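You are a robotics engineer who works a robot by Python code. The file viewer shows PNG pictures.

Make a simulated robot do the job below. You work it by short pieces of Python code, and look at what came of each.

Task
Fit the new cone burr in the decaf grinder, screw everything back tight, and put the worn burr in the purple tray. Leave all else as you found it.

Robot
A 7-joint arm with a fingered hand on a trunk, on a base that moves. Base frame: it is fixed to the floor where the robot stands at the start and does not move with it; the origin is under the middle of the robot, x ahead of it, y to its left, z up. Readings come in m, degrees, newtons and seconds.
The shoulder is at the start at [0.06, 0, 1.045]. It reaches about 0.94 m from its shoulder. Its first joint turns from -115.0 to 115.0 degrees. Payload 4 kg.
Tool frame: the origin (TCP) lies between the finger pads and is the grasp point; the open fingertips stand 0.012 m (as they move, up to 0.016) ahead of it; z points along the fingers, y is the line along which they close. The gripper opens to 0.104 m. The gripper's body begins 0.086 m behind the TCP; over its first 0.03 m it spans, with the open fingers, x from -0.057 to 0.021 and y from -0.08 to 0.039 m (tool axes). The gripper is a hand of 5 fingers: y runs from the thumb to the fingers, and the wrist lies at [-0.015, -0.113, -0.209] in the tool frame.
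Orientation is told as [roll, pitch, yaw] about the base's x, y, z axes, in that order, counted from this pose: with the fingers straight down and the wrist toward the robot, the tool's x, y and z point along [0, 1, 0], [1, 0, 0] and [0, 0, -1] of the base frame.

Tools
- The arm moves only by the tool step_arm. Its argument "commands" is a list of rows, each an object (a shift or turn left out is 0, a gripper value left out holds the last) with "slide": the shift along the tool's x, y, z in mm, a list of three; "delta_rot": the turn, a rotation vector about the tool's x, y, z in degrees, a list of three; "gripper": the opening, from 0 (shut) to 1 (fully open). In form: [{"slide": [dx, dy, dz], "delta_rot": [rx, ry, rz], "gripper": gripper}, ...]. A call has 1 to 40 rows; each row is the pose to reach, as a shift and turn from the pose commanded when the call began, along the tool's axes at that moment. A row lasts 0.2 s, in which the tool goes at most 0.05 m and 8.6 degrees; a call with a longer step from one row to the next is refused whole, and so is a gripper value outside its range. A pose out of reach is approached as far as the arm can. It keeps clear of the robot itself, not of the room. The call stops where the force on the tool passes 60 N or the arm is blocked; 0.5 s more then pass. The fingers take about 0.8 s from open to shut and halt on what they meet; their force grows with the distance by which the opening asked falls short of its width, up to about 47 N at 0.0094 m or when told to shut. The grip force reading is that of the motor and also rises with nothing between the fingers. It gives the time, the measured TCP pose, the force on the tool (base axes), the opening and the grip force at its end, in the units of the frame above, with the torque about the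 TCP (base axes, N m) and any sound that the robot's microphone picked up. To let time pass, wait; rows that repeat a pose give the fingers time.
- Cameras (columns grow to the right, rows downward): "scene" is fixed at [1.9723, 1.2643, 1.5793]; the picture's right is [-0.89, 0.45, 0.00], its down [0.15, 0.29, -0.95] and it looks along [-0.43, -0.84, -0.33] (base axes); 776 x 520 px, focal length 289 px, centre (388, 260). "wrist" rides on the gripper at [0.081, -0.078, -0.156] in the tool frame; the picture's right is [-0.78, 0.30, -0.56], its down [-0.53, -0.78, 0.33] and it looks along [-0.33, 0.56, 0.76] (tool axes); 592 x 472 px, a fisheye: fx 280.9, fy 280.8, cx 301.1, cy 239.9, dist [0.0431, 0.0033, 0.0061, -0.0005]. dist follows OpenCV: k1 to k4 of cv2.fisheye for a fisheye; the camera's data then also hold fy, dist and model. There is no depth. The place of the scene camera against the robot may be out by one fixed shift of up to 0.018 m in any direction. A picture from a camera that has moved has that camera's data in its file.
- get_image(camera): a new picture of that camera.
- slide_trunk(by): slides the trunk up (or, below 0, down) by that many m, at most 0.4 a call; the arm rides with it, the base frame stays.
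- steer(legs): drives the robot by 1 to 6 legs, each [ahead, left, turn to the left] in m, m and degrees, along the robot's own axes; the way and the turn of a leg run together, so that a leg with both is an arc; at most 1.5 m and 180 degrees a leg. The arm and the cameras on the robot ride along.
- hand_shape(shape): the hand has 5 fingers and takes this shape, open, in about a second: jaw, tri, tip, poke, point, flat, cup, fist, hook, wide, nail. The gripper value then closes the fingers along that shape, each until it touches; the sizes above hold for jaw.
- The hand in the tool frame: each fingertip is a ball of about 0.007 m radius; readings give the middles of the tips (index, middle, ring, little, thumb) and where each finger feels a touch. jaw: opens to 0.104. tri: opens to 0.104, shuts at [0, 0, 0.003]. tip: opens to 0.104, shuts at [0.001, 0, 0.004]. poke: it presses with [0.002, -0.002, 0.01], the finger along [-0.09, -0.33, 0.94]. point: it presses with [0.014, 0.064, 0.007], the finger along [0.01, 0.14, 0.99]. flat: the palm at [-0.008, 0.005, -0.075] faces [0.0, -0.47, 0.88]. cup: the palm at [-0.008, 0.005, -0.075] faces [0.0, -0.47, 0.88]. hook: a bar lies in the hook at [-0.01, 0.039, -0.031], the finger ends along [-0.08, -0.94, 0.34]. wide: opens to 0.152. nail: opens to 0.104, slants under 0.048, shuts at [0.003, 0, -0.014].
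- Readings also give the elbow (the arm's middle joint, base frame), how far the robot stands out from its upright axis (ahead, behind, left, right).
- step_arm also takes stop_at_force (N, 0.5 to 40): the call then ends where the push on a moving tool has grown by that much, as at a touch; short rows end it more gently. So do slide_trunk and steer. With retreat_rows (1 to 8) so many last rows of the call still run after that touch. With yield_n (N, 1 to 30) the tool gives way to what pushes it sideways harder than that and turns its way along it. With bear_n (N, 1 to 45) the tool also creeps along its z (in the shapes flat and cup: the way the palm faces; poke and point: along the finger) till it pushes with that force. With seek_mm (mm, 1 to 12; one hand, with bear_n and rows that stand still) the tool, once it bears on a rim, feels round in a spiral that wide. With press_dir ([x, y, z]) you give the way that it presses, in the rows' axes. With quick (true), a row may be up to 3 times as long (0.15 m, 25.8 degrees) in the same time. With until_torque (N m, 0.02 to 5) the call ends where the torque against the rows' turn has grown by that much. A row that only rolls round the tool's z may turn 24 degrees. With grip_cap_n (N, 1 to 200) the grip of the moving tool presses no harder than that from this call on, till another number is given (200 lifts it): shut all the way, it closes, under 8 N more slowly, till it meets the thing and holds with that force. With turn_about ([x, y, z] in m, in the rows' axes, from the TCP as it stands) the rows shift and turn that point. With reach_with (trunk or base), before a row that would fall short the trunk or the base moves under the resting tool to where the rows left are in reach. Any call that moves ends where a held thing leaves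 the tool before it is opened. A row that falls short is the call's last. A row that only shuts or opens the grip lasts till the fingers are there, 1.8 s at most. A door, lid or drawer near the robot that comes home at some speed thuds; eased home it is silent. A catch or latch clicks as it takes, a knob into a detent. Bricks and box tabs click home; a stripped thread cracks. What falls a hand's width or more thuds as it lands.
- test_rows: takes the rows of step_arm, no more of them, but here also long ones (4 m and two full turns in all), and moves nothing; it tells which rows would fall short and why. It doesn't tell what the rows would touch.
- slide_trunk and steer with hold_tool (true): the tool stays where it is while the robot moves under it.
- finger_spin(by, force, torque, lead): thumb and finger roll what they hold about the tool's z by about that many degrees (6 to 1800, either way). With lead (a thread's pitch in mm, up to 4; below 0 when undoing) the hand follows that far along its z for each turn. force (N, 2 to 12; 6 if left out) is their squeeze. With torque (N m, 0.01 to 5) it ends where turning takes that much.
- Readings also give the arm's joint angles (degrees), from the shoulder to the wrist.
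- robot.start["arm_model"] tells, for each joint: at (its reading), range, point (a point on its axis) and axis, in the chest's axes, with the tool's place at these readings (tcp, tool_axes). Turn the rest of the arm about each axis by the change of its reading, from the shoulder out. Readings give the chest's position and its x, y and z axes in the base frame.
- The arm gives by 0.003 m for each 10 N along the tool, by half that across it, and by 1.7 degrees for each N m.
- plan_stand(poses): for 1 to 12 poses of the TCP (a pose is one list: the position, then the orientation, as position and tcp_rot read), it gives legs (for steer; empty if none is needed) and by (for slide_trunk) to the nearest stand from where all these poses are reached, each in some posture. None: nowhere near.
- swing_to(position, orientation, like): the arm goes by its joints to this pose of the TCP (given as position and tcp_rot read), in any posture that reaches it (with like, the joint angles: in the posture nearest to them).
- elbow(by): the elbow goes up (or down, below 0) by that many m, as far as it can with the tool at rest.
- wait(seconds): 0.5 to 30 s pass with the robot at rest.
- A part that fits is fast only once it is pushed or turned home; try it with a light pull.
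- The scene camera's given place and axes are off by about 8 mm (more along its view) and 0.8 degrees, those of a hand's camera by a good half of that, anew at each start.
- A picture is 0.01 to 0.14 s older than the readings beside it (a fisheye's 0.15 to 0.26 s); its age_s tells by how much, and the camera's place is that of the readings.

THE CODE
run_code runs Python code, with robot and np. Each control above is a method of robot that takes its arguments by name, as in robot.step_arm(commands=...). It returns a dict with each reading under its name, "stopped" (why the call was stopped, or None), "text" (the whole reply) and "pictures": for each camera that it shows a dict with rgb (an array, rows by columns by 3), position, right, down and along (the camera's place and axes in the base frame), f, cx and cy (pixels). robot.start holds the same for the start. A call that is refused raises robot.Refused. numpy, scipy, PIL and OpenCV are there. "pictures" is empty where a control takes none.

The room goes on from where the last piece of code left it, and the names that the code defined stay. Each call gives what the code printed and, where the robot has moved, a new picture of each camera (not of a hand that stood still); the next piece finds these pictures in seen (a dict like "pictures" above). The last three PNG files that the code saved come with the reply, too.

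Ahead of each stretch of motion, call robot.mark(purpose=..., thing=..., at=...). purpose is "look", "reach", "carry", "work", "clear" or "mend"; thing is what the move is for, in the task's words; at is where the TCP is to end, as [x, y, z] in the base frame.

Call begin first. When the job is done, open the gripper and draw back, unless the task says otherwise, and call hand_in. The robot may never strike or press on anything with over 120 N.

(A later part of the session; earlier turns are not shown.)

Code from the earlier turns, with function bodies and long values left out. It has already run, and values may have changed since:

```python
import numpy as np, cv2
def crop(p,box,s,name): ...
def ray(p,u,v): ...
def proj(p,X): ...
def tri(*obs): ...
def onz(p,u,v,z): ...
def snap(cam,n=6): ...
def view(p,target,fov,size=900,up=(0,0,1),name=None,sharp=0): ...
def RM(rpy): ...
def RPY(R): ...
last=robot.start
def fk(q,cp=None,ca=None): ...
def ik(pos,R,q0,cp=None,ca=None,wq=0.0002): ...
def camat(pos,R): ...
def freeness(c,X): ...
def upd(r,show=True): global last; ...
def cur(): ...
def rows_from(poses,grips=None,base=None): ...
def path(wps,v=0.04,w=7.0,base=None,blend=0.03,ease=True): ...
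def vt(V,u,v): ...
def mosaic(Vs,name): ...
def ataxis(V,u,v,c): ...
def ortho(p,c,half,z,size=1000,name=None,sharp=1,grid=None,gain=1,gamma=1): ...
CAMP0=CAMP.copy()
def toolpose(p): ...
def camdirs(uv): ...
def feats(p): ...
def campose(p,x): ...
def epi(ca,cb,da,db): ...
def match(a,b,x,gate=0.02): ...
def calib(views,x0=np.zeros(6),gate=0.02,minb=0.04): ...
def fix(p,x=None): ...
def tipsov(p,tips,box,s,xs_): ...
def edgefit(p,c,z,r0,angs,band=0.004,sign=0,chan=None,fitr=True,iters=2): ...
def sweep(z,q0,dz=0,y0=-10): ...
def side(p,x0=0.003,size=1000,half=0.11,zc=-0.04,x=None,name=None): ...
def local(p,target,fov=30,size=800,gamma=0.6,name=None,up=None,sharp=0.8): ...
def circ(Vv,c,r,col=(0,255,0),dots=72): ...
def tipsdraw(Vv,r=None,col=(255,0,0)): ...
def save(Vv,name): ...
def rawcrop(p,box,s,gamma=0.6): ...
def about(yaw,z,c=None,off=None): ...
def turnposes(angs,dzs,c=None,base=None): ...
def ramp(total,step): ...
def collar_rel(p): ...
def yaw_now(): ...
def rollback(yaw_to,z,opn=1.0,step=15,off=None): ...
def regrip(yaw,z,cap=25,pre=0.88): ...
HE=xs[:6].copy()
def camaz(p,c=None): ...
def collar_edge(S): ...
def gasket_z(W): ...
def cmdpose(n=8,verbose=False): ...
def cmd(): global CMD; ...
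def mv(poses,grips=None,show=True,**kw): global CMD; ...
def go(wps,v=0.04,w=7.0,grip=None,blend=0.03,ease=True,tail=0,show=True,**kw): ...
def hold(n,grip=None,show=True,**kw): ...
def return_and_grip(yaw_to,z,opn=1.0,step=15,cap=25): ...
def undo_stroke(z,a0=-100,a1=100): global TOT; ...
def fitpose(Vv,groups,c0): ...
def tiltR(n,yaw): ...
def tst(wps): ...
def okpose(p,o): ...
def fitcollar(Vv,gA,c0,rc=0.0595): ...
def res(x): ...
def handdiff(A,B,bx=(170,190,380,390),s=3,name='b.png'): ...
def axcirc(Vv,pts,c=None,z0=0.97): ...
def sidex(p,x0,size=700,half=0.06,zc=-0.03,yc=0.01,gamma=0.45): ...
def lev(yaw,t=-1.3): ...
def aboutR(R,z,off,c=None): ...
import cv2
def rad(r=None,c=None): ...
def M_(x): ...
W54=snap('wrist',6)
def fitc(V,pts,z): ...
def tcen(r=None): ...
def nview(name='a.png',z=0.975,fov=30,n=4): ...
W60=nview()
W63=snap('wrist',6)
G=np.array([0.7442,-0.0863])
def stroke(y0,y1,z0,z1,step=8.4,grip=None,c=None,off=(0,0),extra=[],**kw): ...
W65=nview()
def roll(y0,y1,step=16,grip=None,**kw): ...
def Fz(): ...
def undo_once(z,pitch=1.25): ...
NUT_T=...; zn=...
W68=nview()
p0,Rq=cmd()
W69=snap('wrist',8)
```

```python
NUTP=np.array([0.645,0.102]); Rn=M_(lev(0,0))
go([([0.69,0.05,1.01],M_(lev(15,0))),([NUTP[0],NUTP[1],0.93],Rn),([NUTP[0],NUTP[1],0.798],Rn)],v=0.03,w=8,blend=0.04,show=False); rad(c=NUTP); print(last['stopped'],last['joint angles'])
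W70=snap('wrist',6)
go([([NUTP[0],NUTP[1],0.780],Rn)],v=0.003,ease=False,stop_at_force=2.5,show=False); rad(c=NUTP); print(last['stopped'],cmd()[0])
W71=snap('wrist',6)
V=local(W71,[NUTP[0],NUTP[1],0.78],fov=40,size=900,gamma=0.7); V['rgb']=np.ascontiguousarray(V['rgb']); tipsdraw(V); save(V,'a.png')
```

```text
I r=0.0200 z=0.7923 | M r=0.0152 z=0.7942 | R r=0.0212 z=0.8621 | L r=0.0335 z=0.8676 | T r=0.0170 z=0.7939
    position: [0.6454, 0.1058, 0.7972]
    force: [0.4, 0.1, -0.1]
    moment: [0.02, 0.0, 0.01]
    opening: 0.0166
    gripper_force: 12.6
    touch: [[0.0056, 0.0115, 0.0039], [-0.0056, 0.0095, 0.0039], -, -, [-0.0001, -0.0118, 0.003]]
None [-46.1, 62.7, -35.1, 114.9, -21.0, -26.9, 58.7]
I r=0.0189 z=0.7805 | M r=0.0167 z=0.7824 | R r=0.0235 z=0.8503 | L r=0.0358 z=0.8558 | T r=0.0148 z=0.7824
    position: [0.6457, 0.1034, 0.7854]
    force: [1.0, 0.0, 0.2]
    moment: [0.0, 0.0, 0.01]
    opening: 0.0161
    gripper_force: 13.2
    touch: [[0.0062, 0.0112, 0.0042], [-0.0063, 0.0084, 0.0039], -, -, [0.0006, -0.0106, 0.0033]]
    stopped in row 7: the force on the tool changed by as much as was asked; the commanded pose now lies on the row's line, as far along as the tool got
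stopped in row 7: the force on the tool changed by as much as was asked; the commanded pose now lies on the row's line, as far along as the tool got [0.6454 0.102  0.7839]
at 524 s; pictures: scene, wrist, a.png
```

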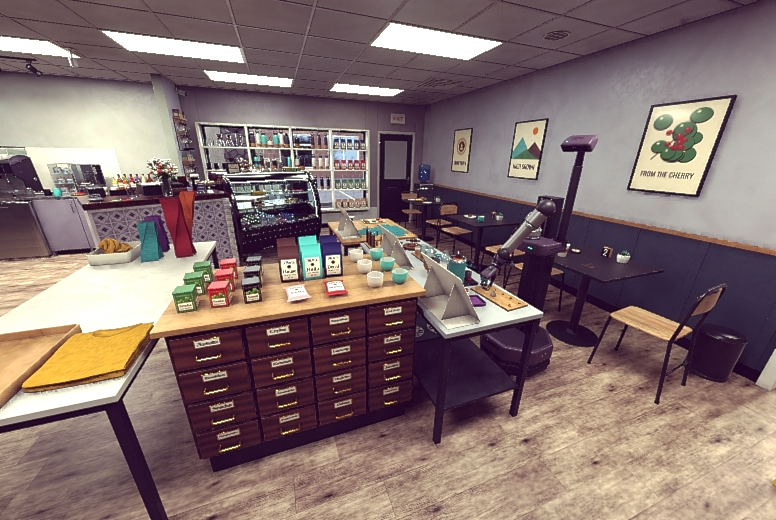

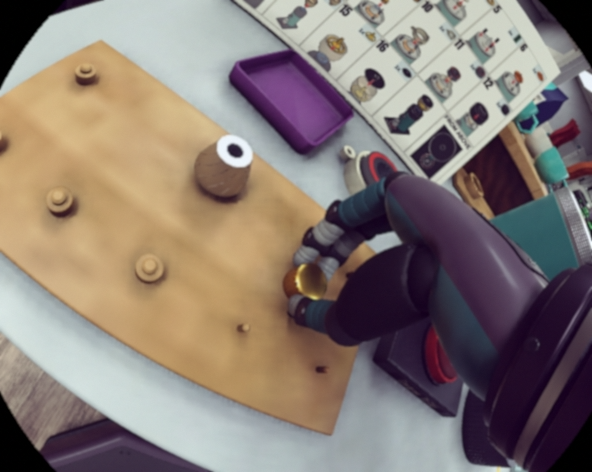

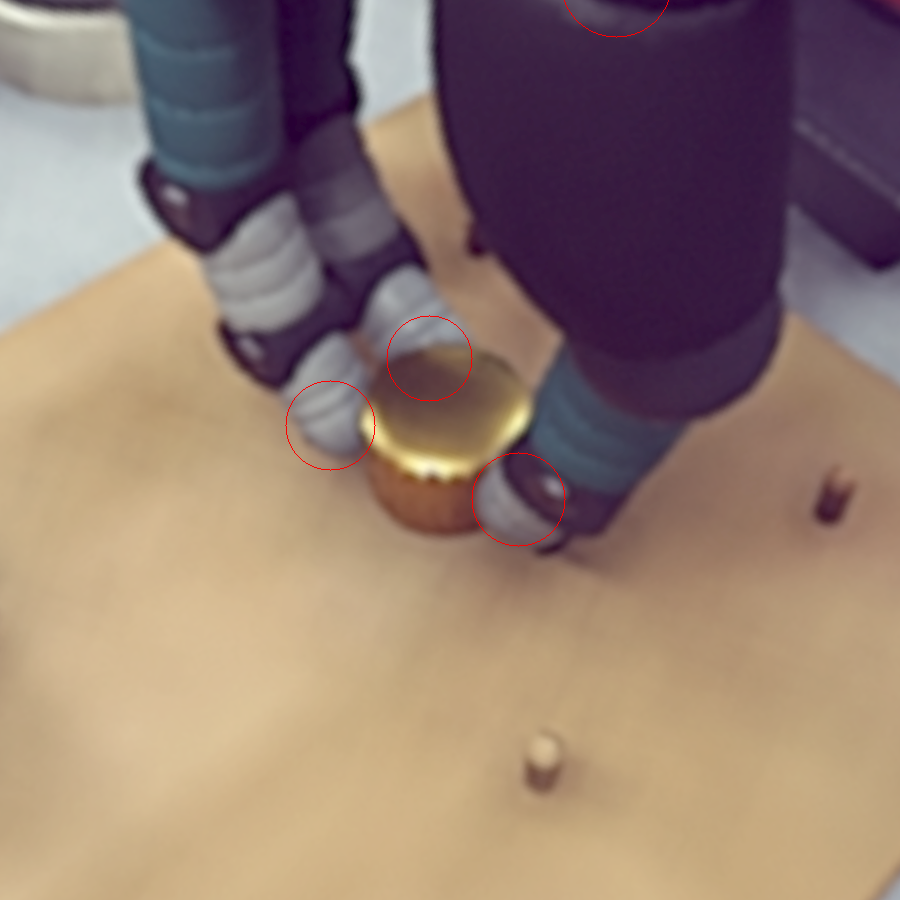

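```python
V=local(W69,[G[0],G[1],0.965],fov=24,size=1000,gamma=0.6)
cs=fitc(V,[(255,615),(285,730),(380,820),(500,846),(630,815),(720,725),(749,615),(720,500),(290,495)],0.9391); print('sweeper',cs)
print('neck',fitc(V,[(85,620),(110,480),(640,275),(800,365),(900,520),(920,640),(870,820),(700,965),(290,955),(130,790)],0.9445))
c=cs[0][:2]
print('washer top',axcirc(V,[(386,460),(405,405),(590,400),(612,455),(585,520),(500,552),(420,525)],c=c,z0=0.975))
print('washer bottom',axcirc(V,[(388,485),(425,545),(500,569),(575,545),(611,485)],c=c,z0=0.97))
print('washer bore',axcirc(V,[(443,445),(460,482),(500,497),(535,482),(551,445)],c=c,z0=0.975))
print('shaft top',axcirc(V,[(461,372),(478,345),(500,340),(525,347),(540,372),(520,398),(500,403),(478,398)],c=c,z0=0.985))
print('cone base',axcirc(V,[(346,570),(375,660),(440,705),(500,714),(570,700),(630,650),(655,565)],c=c,z0=0.95))
A=local(W71,[0.685,0.19,0.79],fov=22,size=800,gamma=0.7); B=local(W70,[0.685,0.19,0.79],fov=22,size=800,gamma=0.7)
C=local(W71,[0.605,0.195,0.78],fov=18,size=800,gamma=0.7); D=local(W69,[0.685,0.19,0.79],fov=12,size=800,gamma=0.7)
mosaic([A,D],'a.png'); mosaic([C,local(W69,[0.605,0.195,0.78],fov=10,size=800,gamma=0.7)],'b.png')
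```

```text
sweeper (array([ 0.7443, -0.0866,  0.0295]), array([-0.5, -0.2,  0.4,  0.2,  0.2, -0.4, -0.5,  0.5,  0.3]))
neck (array([ 0.743 , -0.0863,  0.0482]), array([-0.3,  0.8,  0.1,  0. , -0.5, -0.3,  0.5,  0.3,  0.1, -0.7]))
washer top (array([0.9744, 0.0117]), np.float64(0.00025))
washer bottom (array([0.9712, 0.0119]), np.float64(0.0002))
washer bore (array([0.9755, 0.0056]), np.float64(0.00041))
shaft top (array([0.9904, 0.0038]), np.float64(0.00016))
cone base (array([0.9478, 0.0177]), np.float64(0.0002))
at 524 s; pictures: a.png, b.png
```

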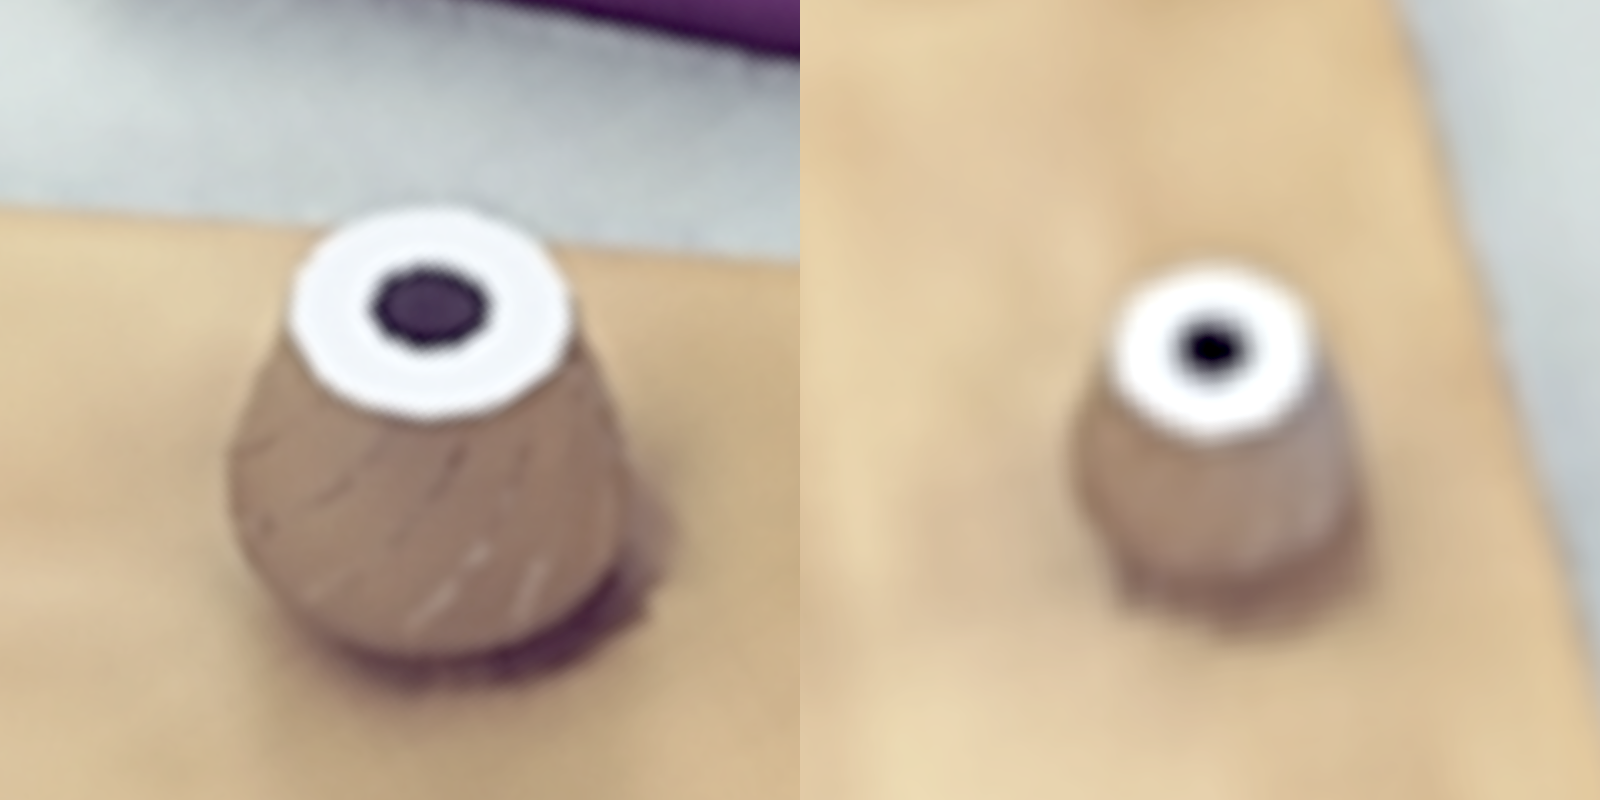

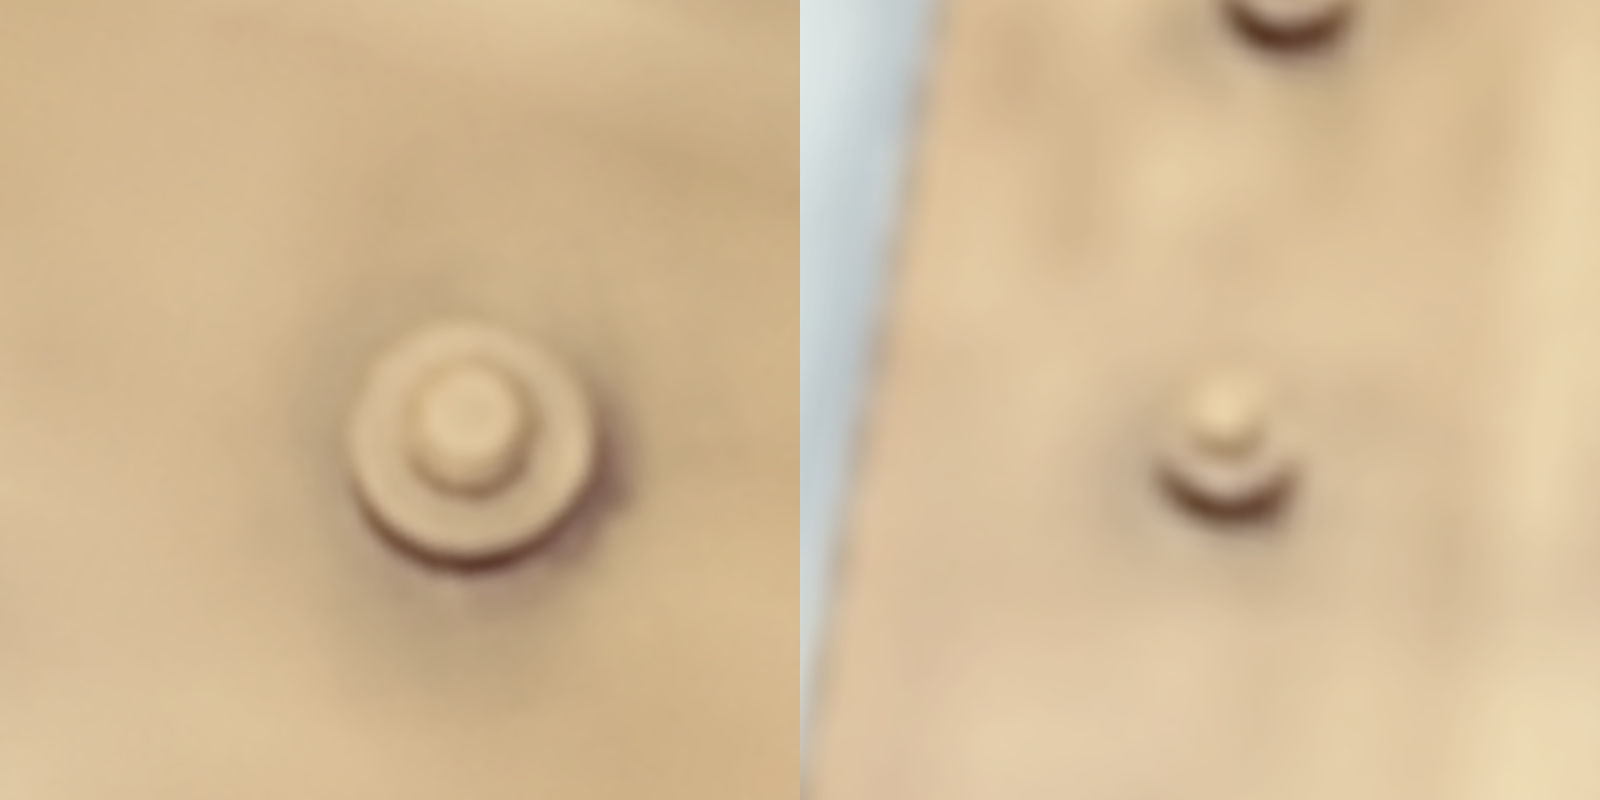

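```python
E=local(W69,[0.605,0.195,0.78],fov=10,size=800,gamma=0.7)
print('burr top',tri((A,430,308),(D,412,349)))
print('pin top',tri((C,470,415),(E,425,410)))
print('shoulder',tri((C,472,440),(E,428,447)))
# more views
vs=[W70,W54,W63,W60,W65]
ims=[local(w,[0.685,0.19,0.80],fov=(22 if w is W70 else 11),size=500,gamma=0.7) for w in vs]
ims2=[local(w,[0.605,0.195,0.78],fov=(18 if w is W70 else 9),size=500,gamma=0.7) for w in vs]
mosaic(ims[:4],'a.png'); mosaic(ims2[:4],'b.png')
```

```text
burr top (array([0.6857, 0.188 , 0.8024]), [0.0009, 0.0009])
pin top (array([0.6063, 0.1913, 0.7825]), [0.0018, 0.0018])
shoulder (array([0.6066, 0.191 , 0.7756]), [0.0018, 0.0018])
at 524 s; pictures: a.png, b.png
```

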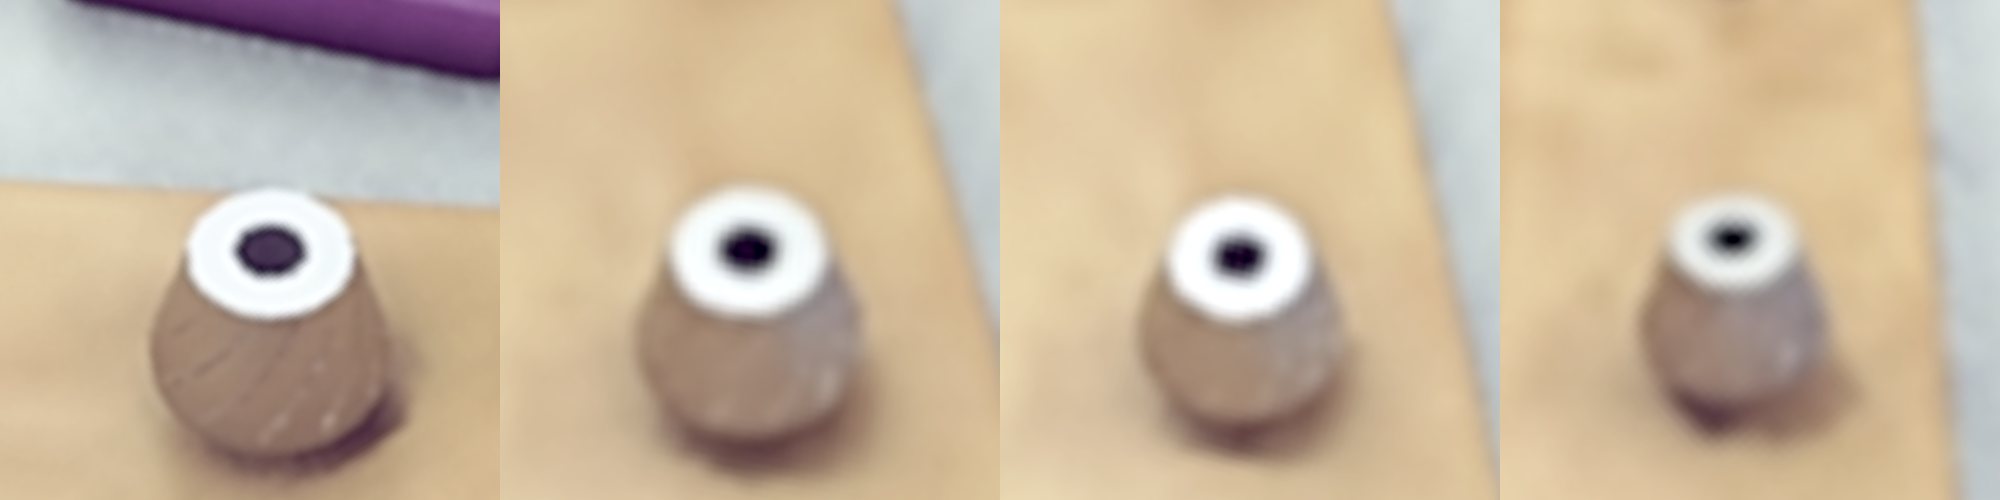

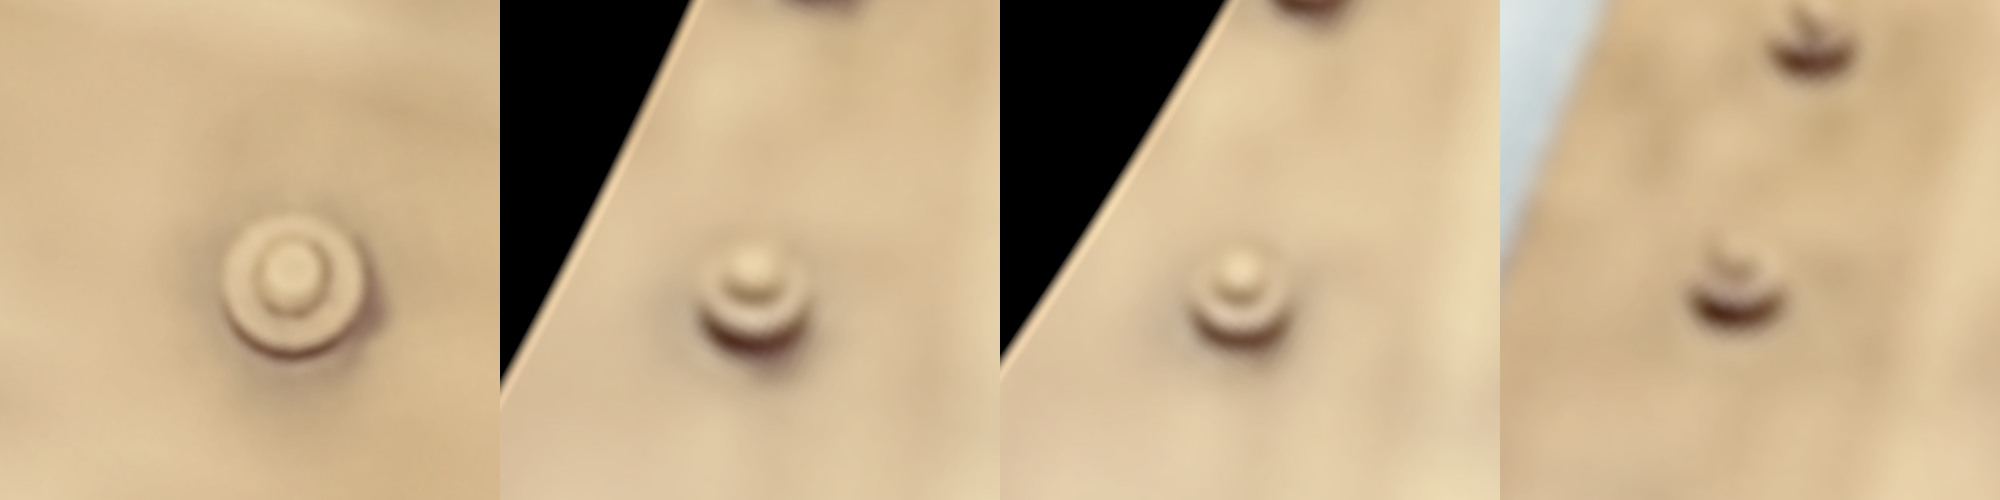

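```python
NUTG=(cmd()[0].copy(),cmd()[1].copy())
robot.mark(purpose='clear',thing='cap nut of the cone burr',at=[NUTP[0],NUTP[1],0.83])
hold(3,grip=0.36,show=False)
W72=snap('wrist',4)
Rw=M_(lev(20,-1.8))
print(Rw@np.array([0,0.016,0.004]),Rw@np.array([0,-0.016,0.003]))
pw=np.array([0.7443,-0.0860,0.9772])
robot.mark(purpose='reach',thing='washer on the cone burr',at=pw.tolist())
go([([NUTP[0],NUTP[1],0.85],Rn),([0.655,0.085,0.98],M_(lev(5,0))),([0.72,-0.04,1.04],M_(lev(15,-1))),([pw[0],pw[1],1.025],Rw),(pw,Rw)],v=0.03,w=8,blend=0.025,grip=0.36,tail=2,show=False); rad(); print(last['fingertips'],last['joint angles'])
W73=snap('wrist',8)
V=local(W73,[G[0],G[1],0.972],fov=24,size=1000,gamma=0.6); V['rgb']=np.ascontiguousarray(V['rgb']); tipsdraw(V); circ(V,[G[0],G[1],0.9744],0.0118,(255,0,255),36); circ(V,[G[0],G[1],0.9904],0.004,(255,0,255),18); circ(V,[G[0],G[1],0.9391],0.029,(0,255,0)); save(V,'a.png')
```

```text
[ 0.0151  0.0055 -0.0035] [-0.0149 -0.0054 -0.0035]
I r=0.0270 z=0.9754 | M r=0.0279 z=0.9759 | R r=0.0254 z=1.0333 | L r=0.0357 z=1.0401 | T r=0.0262 z=0.9747
    position: [0.7445, -0.0851, 0.9785]
    force: [-0.3, -0.2, -0.3]
    mean force: [-0.14, 0.09, -0.27]
    moment: [0.03, -0.01, -0.03]
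    opening: 0.0375
    gripper_force: 0.1
[[0.008, 0.0246, 0.0039], [-0.0087, 0.026, 0.0034], [-0.0251, -0.0071, -0.0551], [-0.0358, -0.0068, -0.0618], [-0.0002, -0.027, 0.003]] [55.1, 51.0, 54.5, 96.4, -40.7, 20.2, -9.6]
at 531 s; pictures: scene, wrist, a.png
```

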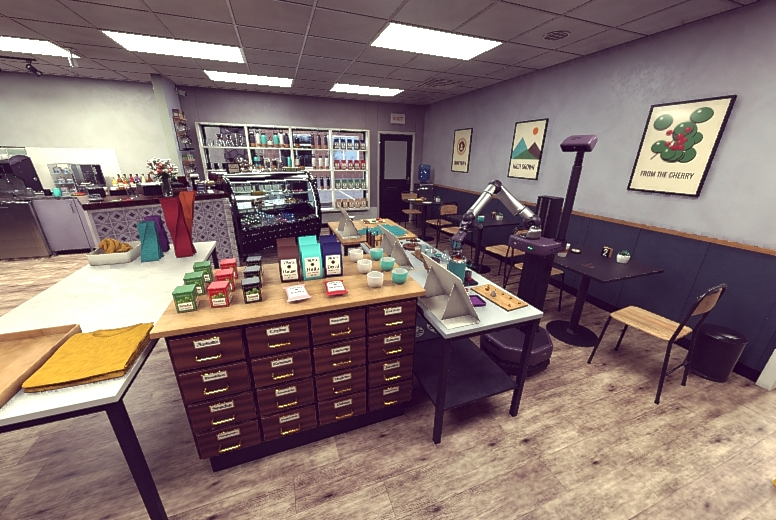

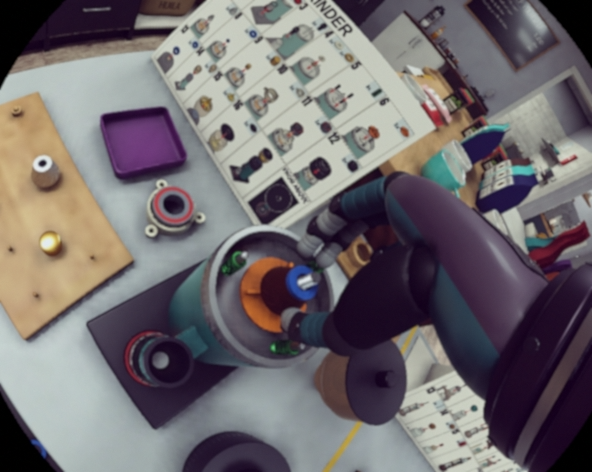

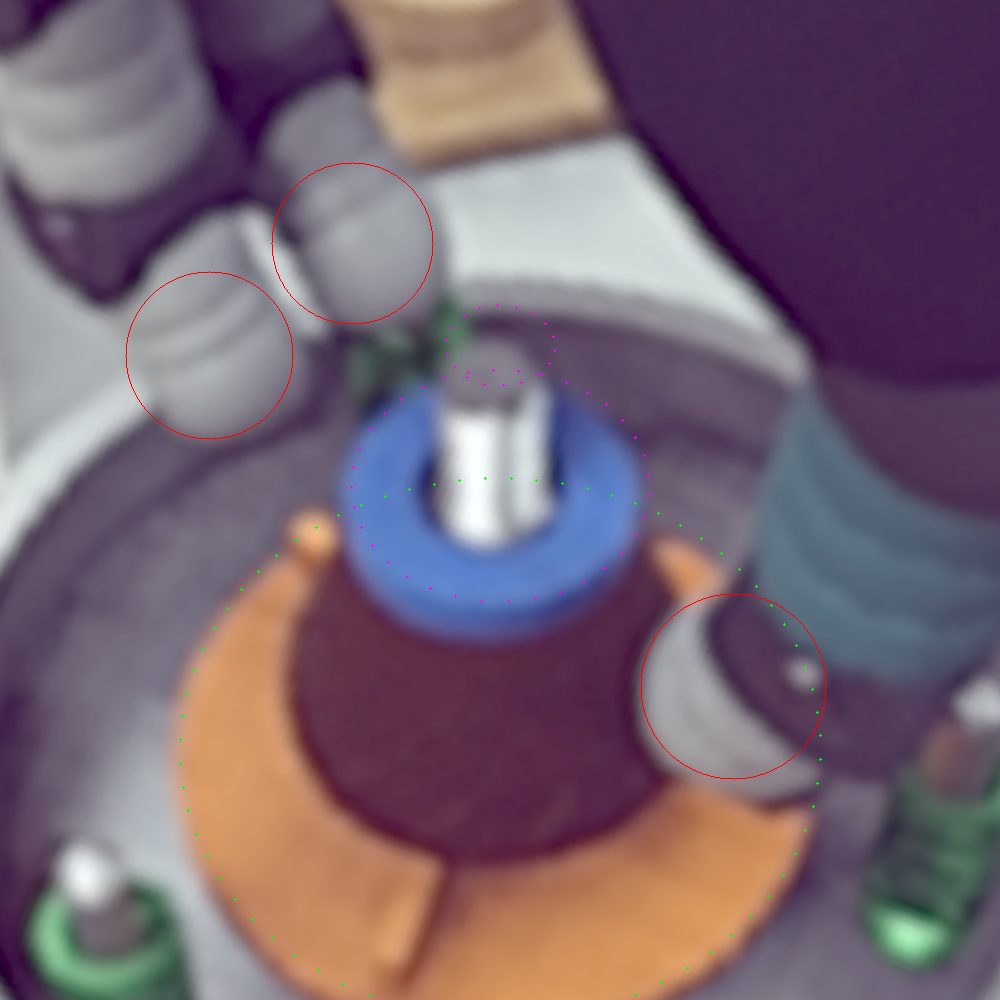

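```python
pw=np.array([0.7443,-0.0863,0.9744])
mv([(pw,Rw),(pw,Rw)],grips=[0.33,0.30],show=False)
hold(2,grip=0.0,grip_cap_n=4,show=False); rad(); print(last['fingertips']); print(tcen())
def wview(name='a.png',z=0.972,fov=24,n=6,c=None):
    c=G if c is None else c
    W=snap('wrist',n)
    V=local(W,[c[0],c[1],z],fov=fov,size=1000,gamma=0.6); V['rgb']=np.ascontiguousarray(V['rgb']); tipsdraw(V); save(V,name); return W
W74=wview()
```

```text
I r=0.0163 z=0.9703 | M r=0.0183 z=0.9703 | R r=0.0262 z=1.0339 | L r=0.0364 z=1.0386 | T r=0.0156 z=0.9704
    position: [0.7449, -0.0859, 0.9738]
    force: [0.6, 1.0, 0.6]
    mean force: [0.21, 0.36, 0.19]
    moment: [0.02, -0.05, 0.03]
    opening: 0.0173
    gripper_force: 2.9
    touch: [[0.0057, 0.009, 0.0049], [-0.0058, 0.0099, 0.0042], -, -, [-0.001, -0.0112, 0.0036]]
[[0.0087, 0.0128, 0.0039], [-0.0092, 0.015, 0.004], [-0.0251, -0.0069, -0.0603], [-0.0353, -0.0081, -0.0651], [-0.0007, -0.0165, 0.0029]]
[[ 0.7515 -0.0774  0.9692]
 [ 0.7563 -0.0879  0.9699]
 [ 0.7348 -0.0906  0.9698]]
at 533 s; pictures: scene, wrist, a.png
```

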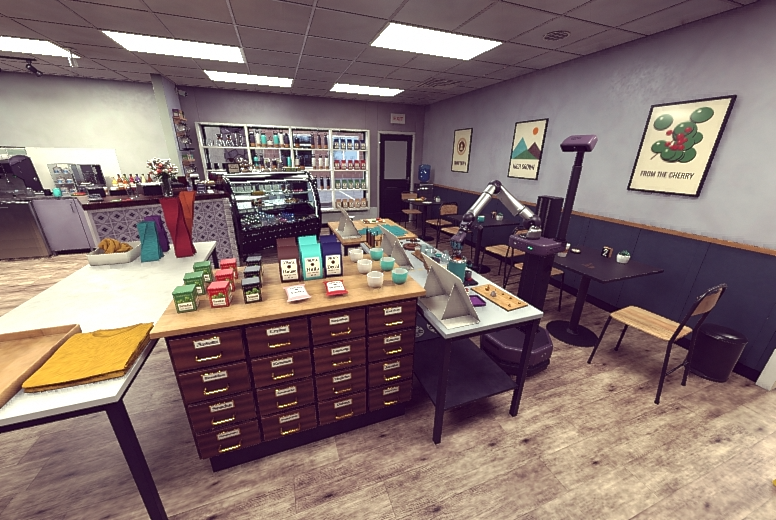

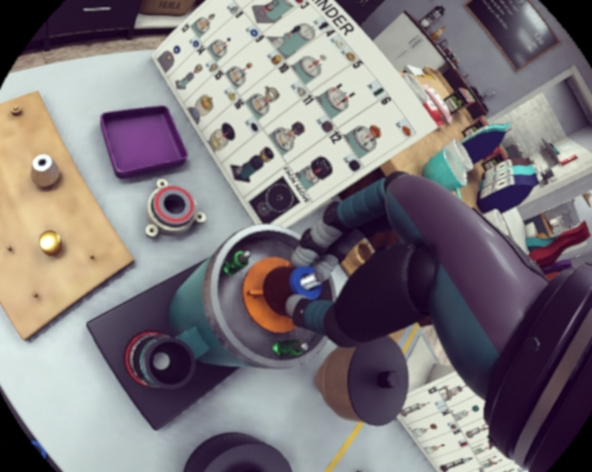

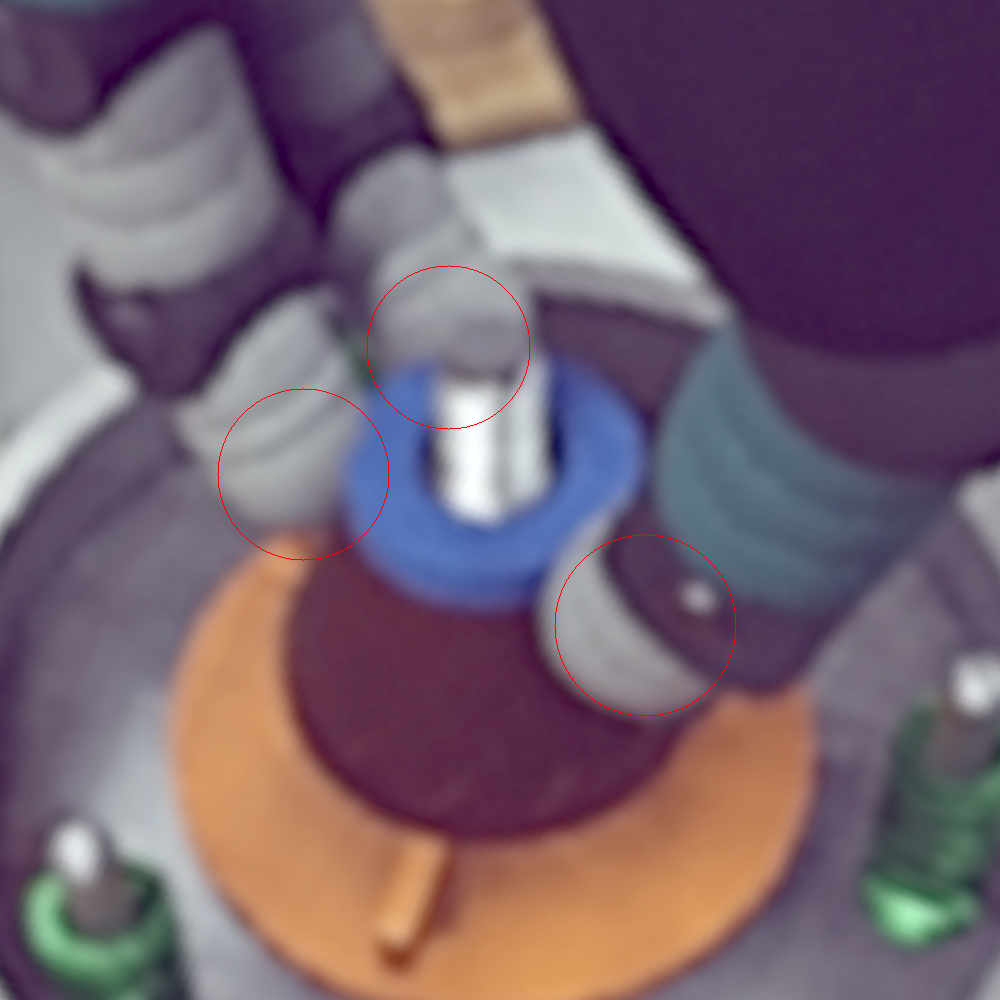

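```python
def toolray(W,V,u,v):
    o,d=ray(V,u,v); t,Rr=toolpose(W)
    return Rr.T@(o-t),Rr.T@d
def onaxis(W,V,u,v,xy):
    o,d=toolray(W,V,u,v)
    s=np.dot(np.array(xy)-o[:2],d[:2])/np.dot(d[:2],d[:2]); X=o+s*d
    return np.round(X,4)
V=local(W74,[G[0],G[1],0.972],fov=24,size=1000,gamma=0.6)
print(toolpose(W74)[0],last['position'],RPY(toolpose(W74)[1]),last['tcp_rot'])
print('washer top centre',onaxis(W74,V,492,465,(-0.0007,0)))
V=local(W73,[G[0],G[1],0.972],fov=24,size=1000,gamma=0.6)
print(toolpose(W73)[0]); print('before',onaxis(W73,V,491,494,(-0.0007,0)))
print(CAMP0,HE)
```

```text
[ 0.7467 -0.0851  0.9742] [0.7449, -0.0859, 0.9738] [ 0.0479 -1.8347 20.081 ] [0.0, -1.8, 20.0]
washer top centre [-0.0014 -0.0007  0.0006]
[ 0.7448 -0.0852  0.9761]
before [-0.0008 -0.0001  0.0043]
[ 0.0818 -0.0774 -0.1552] [-0.0027 -0.0049  0.0095 -0.001   0.0063 -0.0057]
at 533 s; pictures: none, as the robot has not moved
```

```python
def tipsT(V,W,r=None,col=(255,0,0),which=(0,1,4)):
    r=r or last; t,Rr=toolpose(W)
    for i in which:
        X=t+Rr@np.array(r['fingertips'][i]); m=proj(V,X)
        m=np.ravel(m); rr=0.007/np.linalg.norm(X-np.array(V['position']))*V['f']
        cv2.circle(V['rgb'],(int(m[0]),int(m[1])),int(rr),col,1); cv2.circle(V['rgb'],(int(m[0]),int(m[1])),2,col,-1)
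def tview(W,name='a.png',tz=0.002,fov=24,size=1000,gamma=0.6,circles=()):
    t,Rr=toolpose(W)
    V=local(W,t+Rr@np.array([0,0,tz]),fov=fov,size=size,gamma=gamma); V['rgb']=np.ascontiguousarray(V['rgb']); tipsT(V,W)
    for c,r_ in circles: circ(V,c,r_,(255,0,255),36)
    if name: save(V,name)
    return V
pw=np.array([0.7443,-0.0863,0.9761])
mv([(cmd()[0],Rw),(pw,Rw),(pw,Rw)],grips=[0.27,0.27,0.27],show=False)
hold(2,grip=0.0,grip_cap_n=4,show=False); rad(); print(last['fingertips'])
W75=snap('wrist',6); V=tview(W75,'b.png')
robot.mark(purpose='carry',thing='washer',at=[0.606,0.191,0.783])
mv([(pw+[0,0,z],Rw) for z in (0.002,0.005,0.008,0.008)],show=False); rad(); print(last['fingertips'],last['stopped'])
W76=snap('wrist',6); V=tview(W76,'a.png')
```

```text
I r=0.0174 z=0.9730 | M r=0.0156 z=0.9730 | R r=0.0259 z=1.0359 | L r=0.0368 z=1.0415 | T r=0.0170 z=0.9722
    position: [0.744, -0.0859, 0.9763]
    force: [-0.7, 0.3, 0.1]
    mean force: [0.67, 0.21, 0.42]
    moment: [-0.02, 0.0, 0.01]
    opening: 0.0167
    gripper_force: 4.5
    touch: [[0.0057, 0.01, 0.0039], [-0.0049, 0.0096, 0.0044], -, -, [-0.0008, -0.0111, 0.0028]]
[[0.0093, 0.0144, 0.0038], [-0.0077, 0.0137, 0.0037], [-0.0249, -0.0066, -0.0598], [-0.036, -0.0074, -0.0655], [-0.0002, -0.0171, 0.0036]]
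I r=0.0169 z=0.9787 | M r=0.0164 z=0.9792 | R r=0.0254 z=1.0455 | L r=0.0364 z=1.0505 | T r=0.0160 z=0.9784
    position: [0.7449, -0.0854, 0.9825]
    force: [-0.4, 0.0, -0.6]
    moment: [-0.01, 0.0, 0.0]
    opening: 0.0166
    gripper_force: 4.1
    touch: [[0.0051, 0.0091, 0.0039], [-0.0049, 0.0102, 0.0037], -, -, [-0.0013, -0.0107, 0.0032]]
[[0.0085, 0.0132, 0.0042], [-0.0077, 0.0137, 0.0037], [-0.025, -0.006, -0.0632], [-0.0362, -0.0063, -0.0682], [-0.0002, -0.0171, 0.0036]] None
at 537 s; pictures: scene, wrist, b.png, a.png
```

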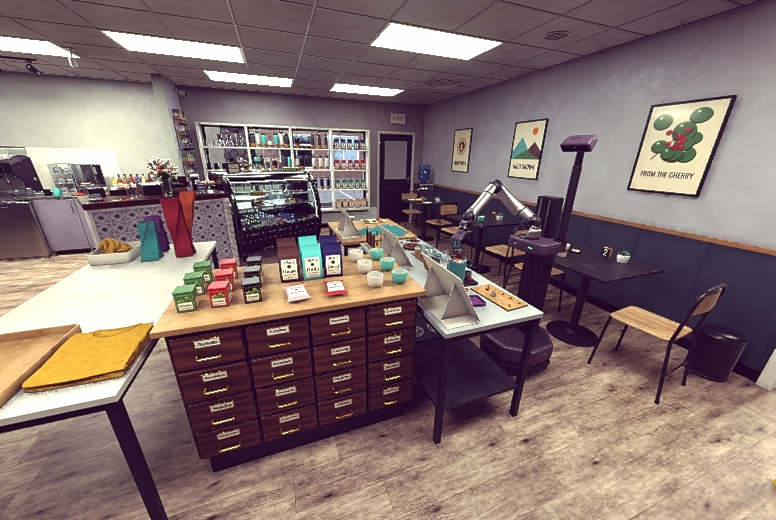

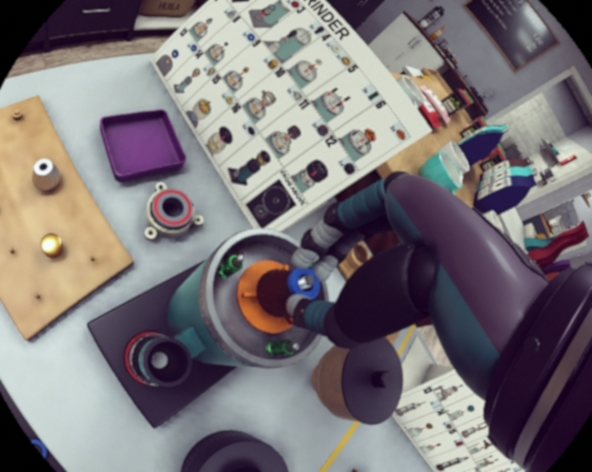

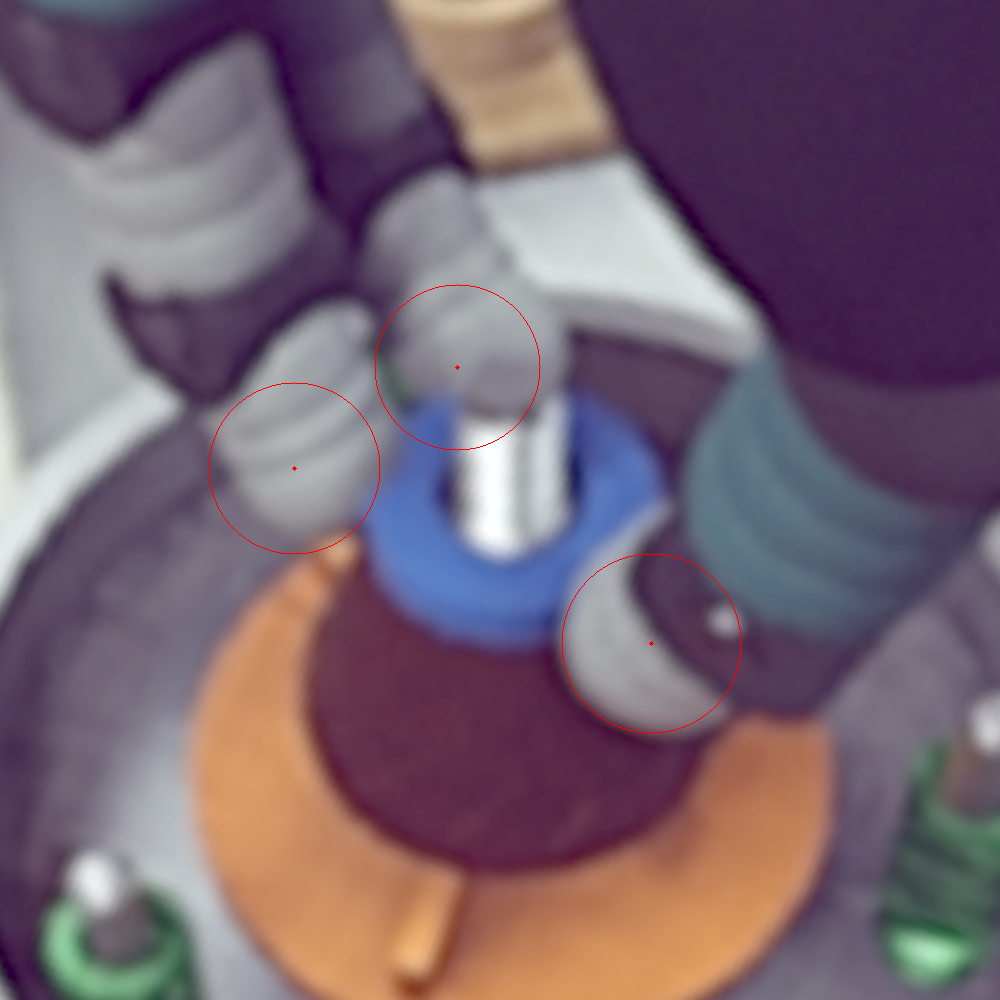

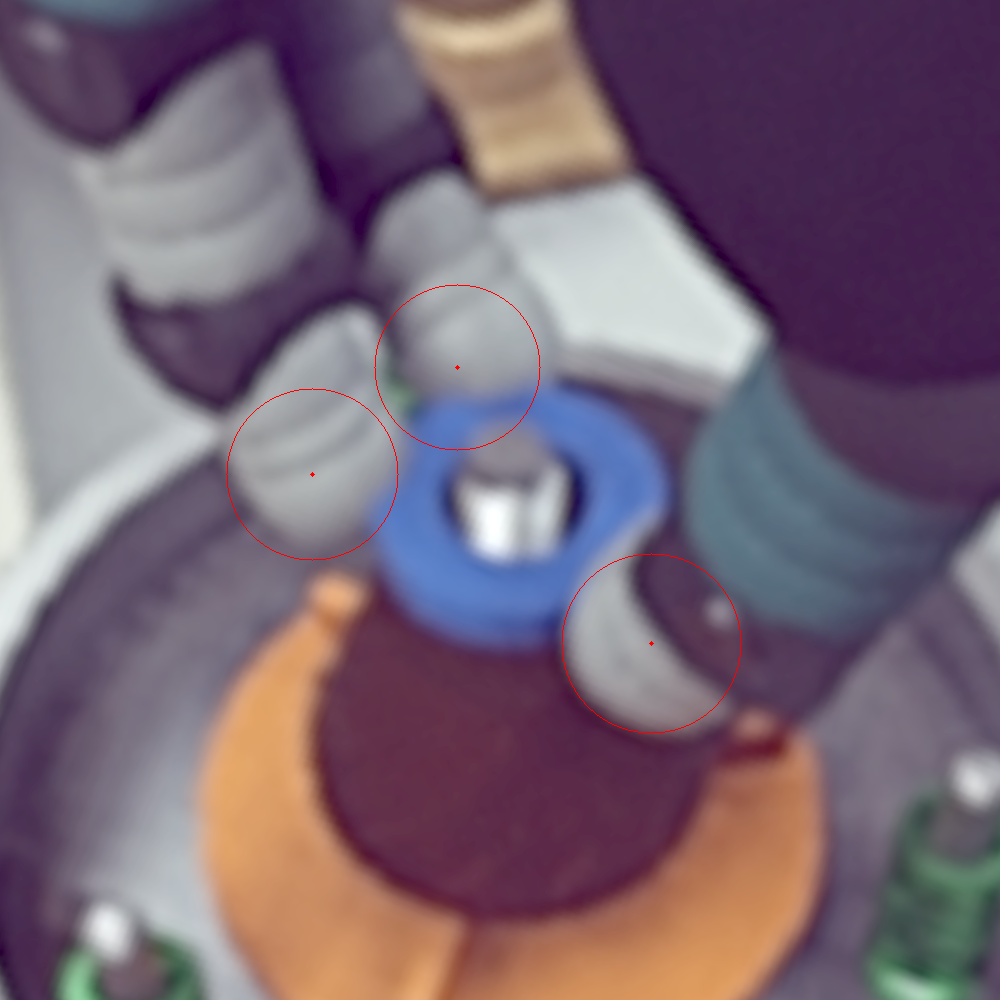

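```python
PEG=np.array([0.6062,0.1912]); Rw2=M_(lev(10,-1.8))
go([(pw+[0,0,0.03],Rw),(pw+[0,0,0.055],Rw),([0.66,0.08,1.0],Rw2),([PEG[0],PEG[1],0.90],Rw2),([PEG[0],PEG[1],0.797],Rw2)],v=0.028,w=8,blend=0.025,tail=1,show=False); rad(c=PEG); print(last['stopped'],last['joint angles'],last['fingertips'])
W77=snap('wrist',8); V=tview(W77,'a.png',tz=0.008,circles=[([PEG[0],PEG[1],0.777],0.008),([PEG[0],PEG[1],0.783],0.004)])
```

```text
I r=0.0146 z=0.7926 | M r=0.0147 z=0.7931 | R r=0.0267 z=0.8595 | L r=0.0375 z=0.8645 | T r=0.0183 z=0.7923
    position: [0.6049, 0.1908, 0.7964]
    force: [-0.1, 0.4, -0.5]
    moment: [-0.03, 0.01, -0.01]
    opening: 0.0165
    gripper_force: 4.0
    touch: [[0.0059, 0.0089, 0.0039], [-0.0057, 0.0104, 0.004], -, -, [-0.0007, -0.0106, 0.0034]]
None [-53.6, 60.1, -28.6, 117.3, -6.5, -27.6, 42.4] [[0.0085, 0.0132, 0.0042], [-0.0077, 0.0137, 0.0037], [-0.025, -0.006, -0.0632], [-0.0362, -0.0063, -0.0682], [-0.0002, -0.0171, 0.0036]]
at 542 s; pictures: scene, wrist, a.png
```

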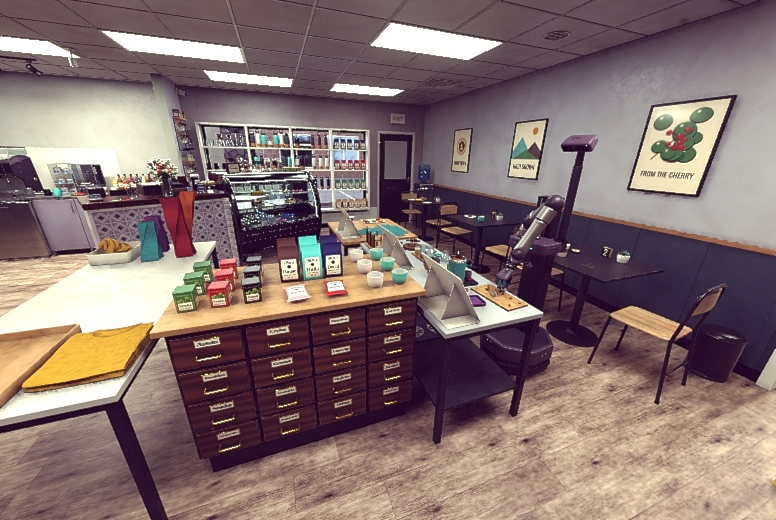

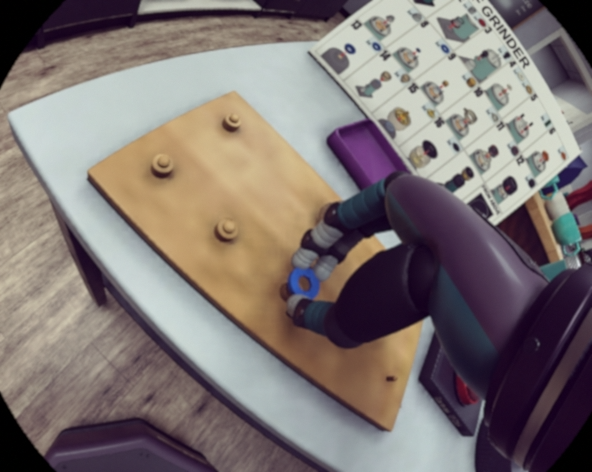

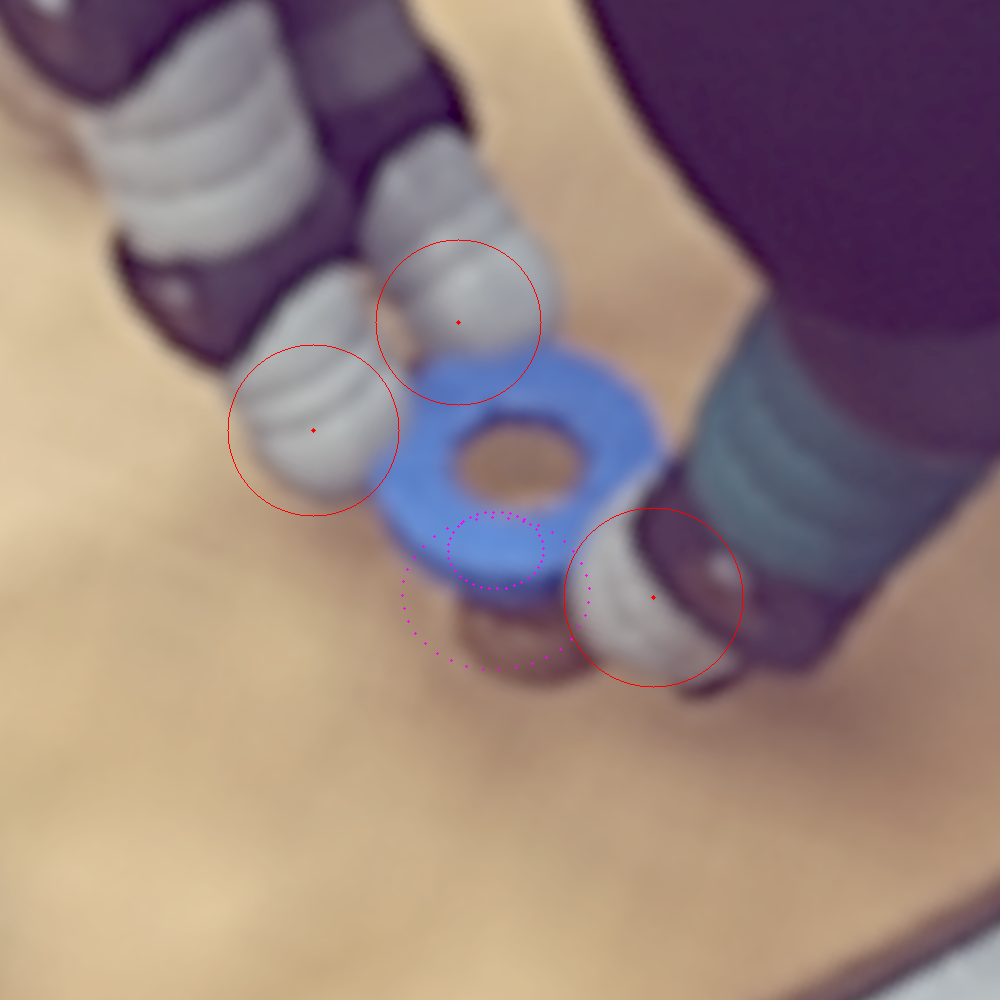

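```python
ims=[]
for W,c in [(W71,(0.606,0.191)),(W71,(0.608,0.254)),(W77,(0.608,0.254)),(W77,(0.606,0.191))]:
    ims.append(ortho(fix(W),list(c),0.02,0.777,size=500,grid=0.005,gamma=0.7))
mosaic(ims,'a.png')
V=tview(W77,None,tz=0.008)
t,Rr=toolpose(W77); print(t)
X=onz(V,518,462,t[2]-0.0022); print('washer',X, Rr.T@(X-t))
```

```text
[0.6059 0.1908 0.7975]
washer [0.6048 0.19   0.7953] [-0.0006 -0.0013  0.0022]
at 542 s; pictures: a.png
```

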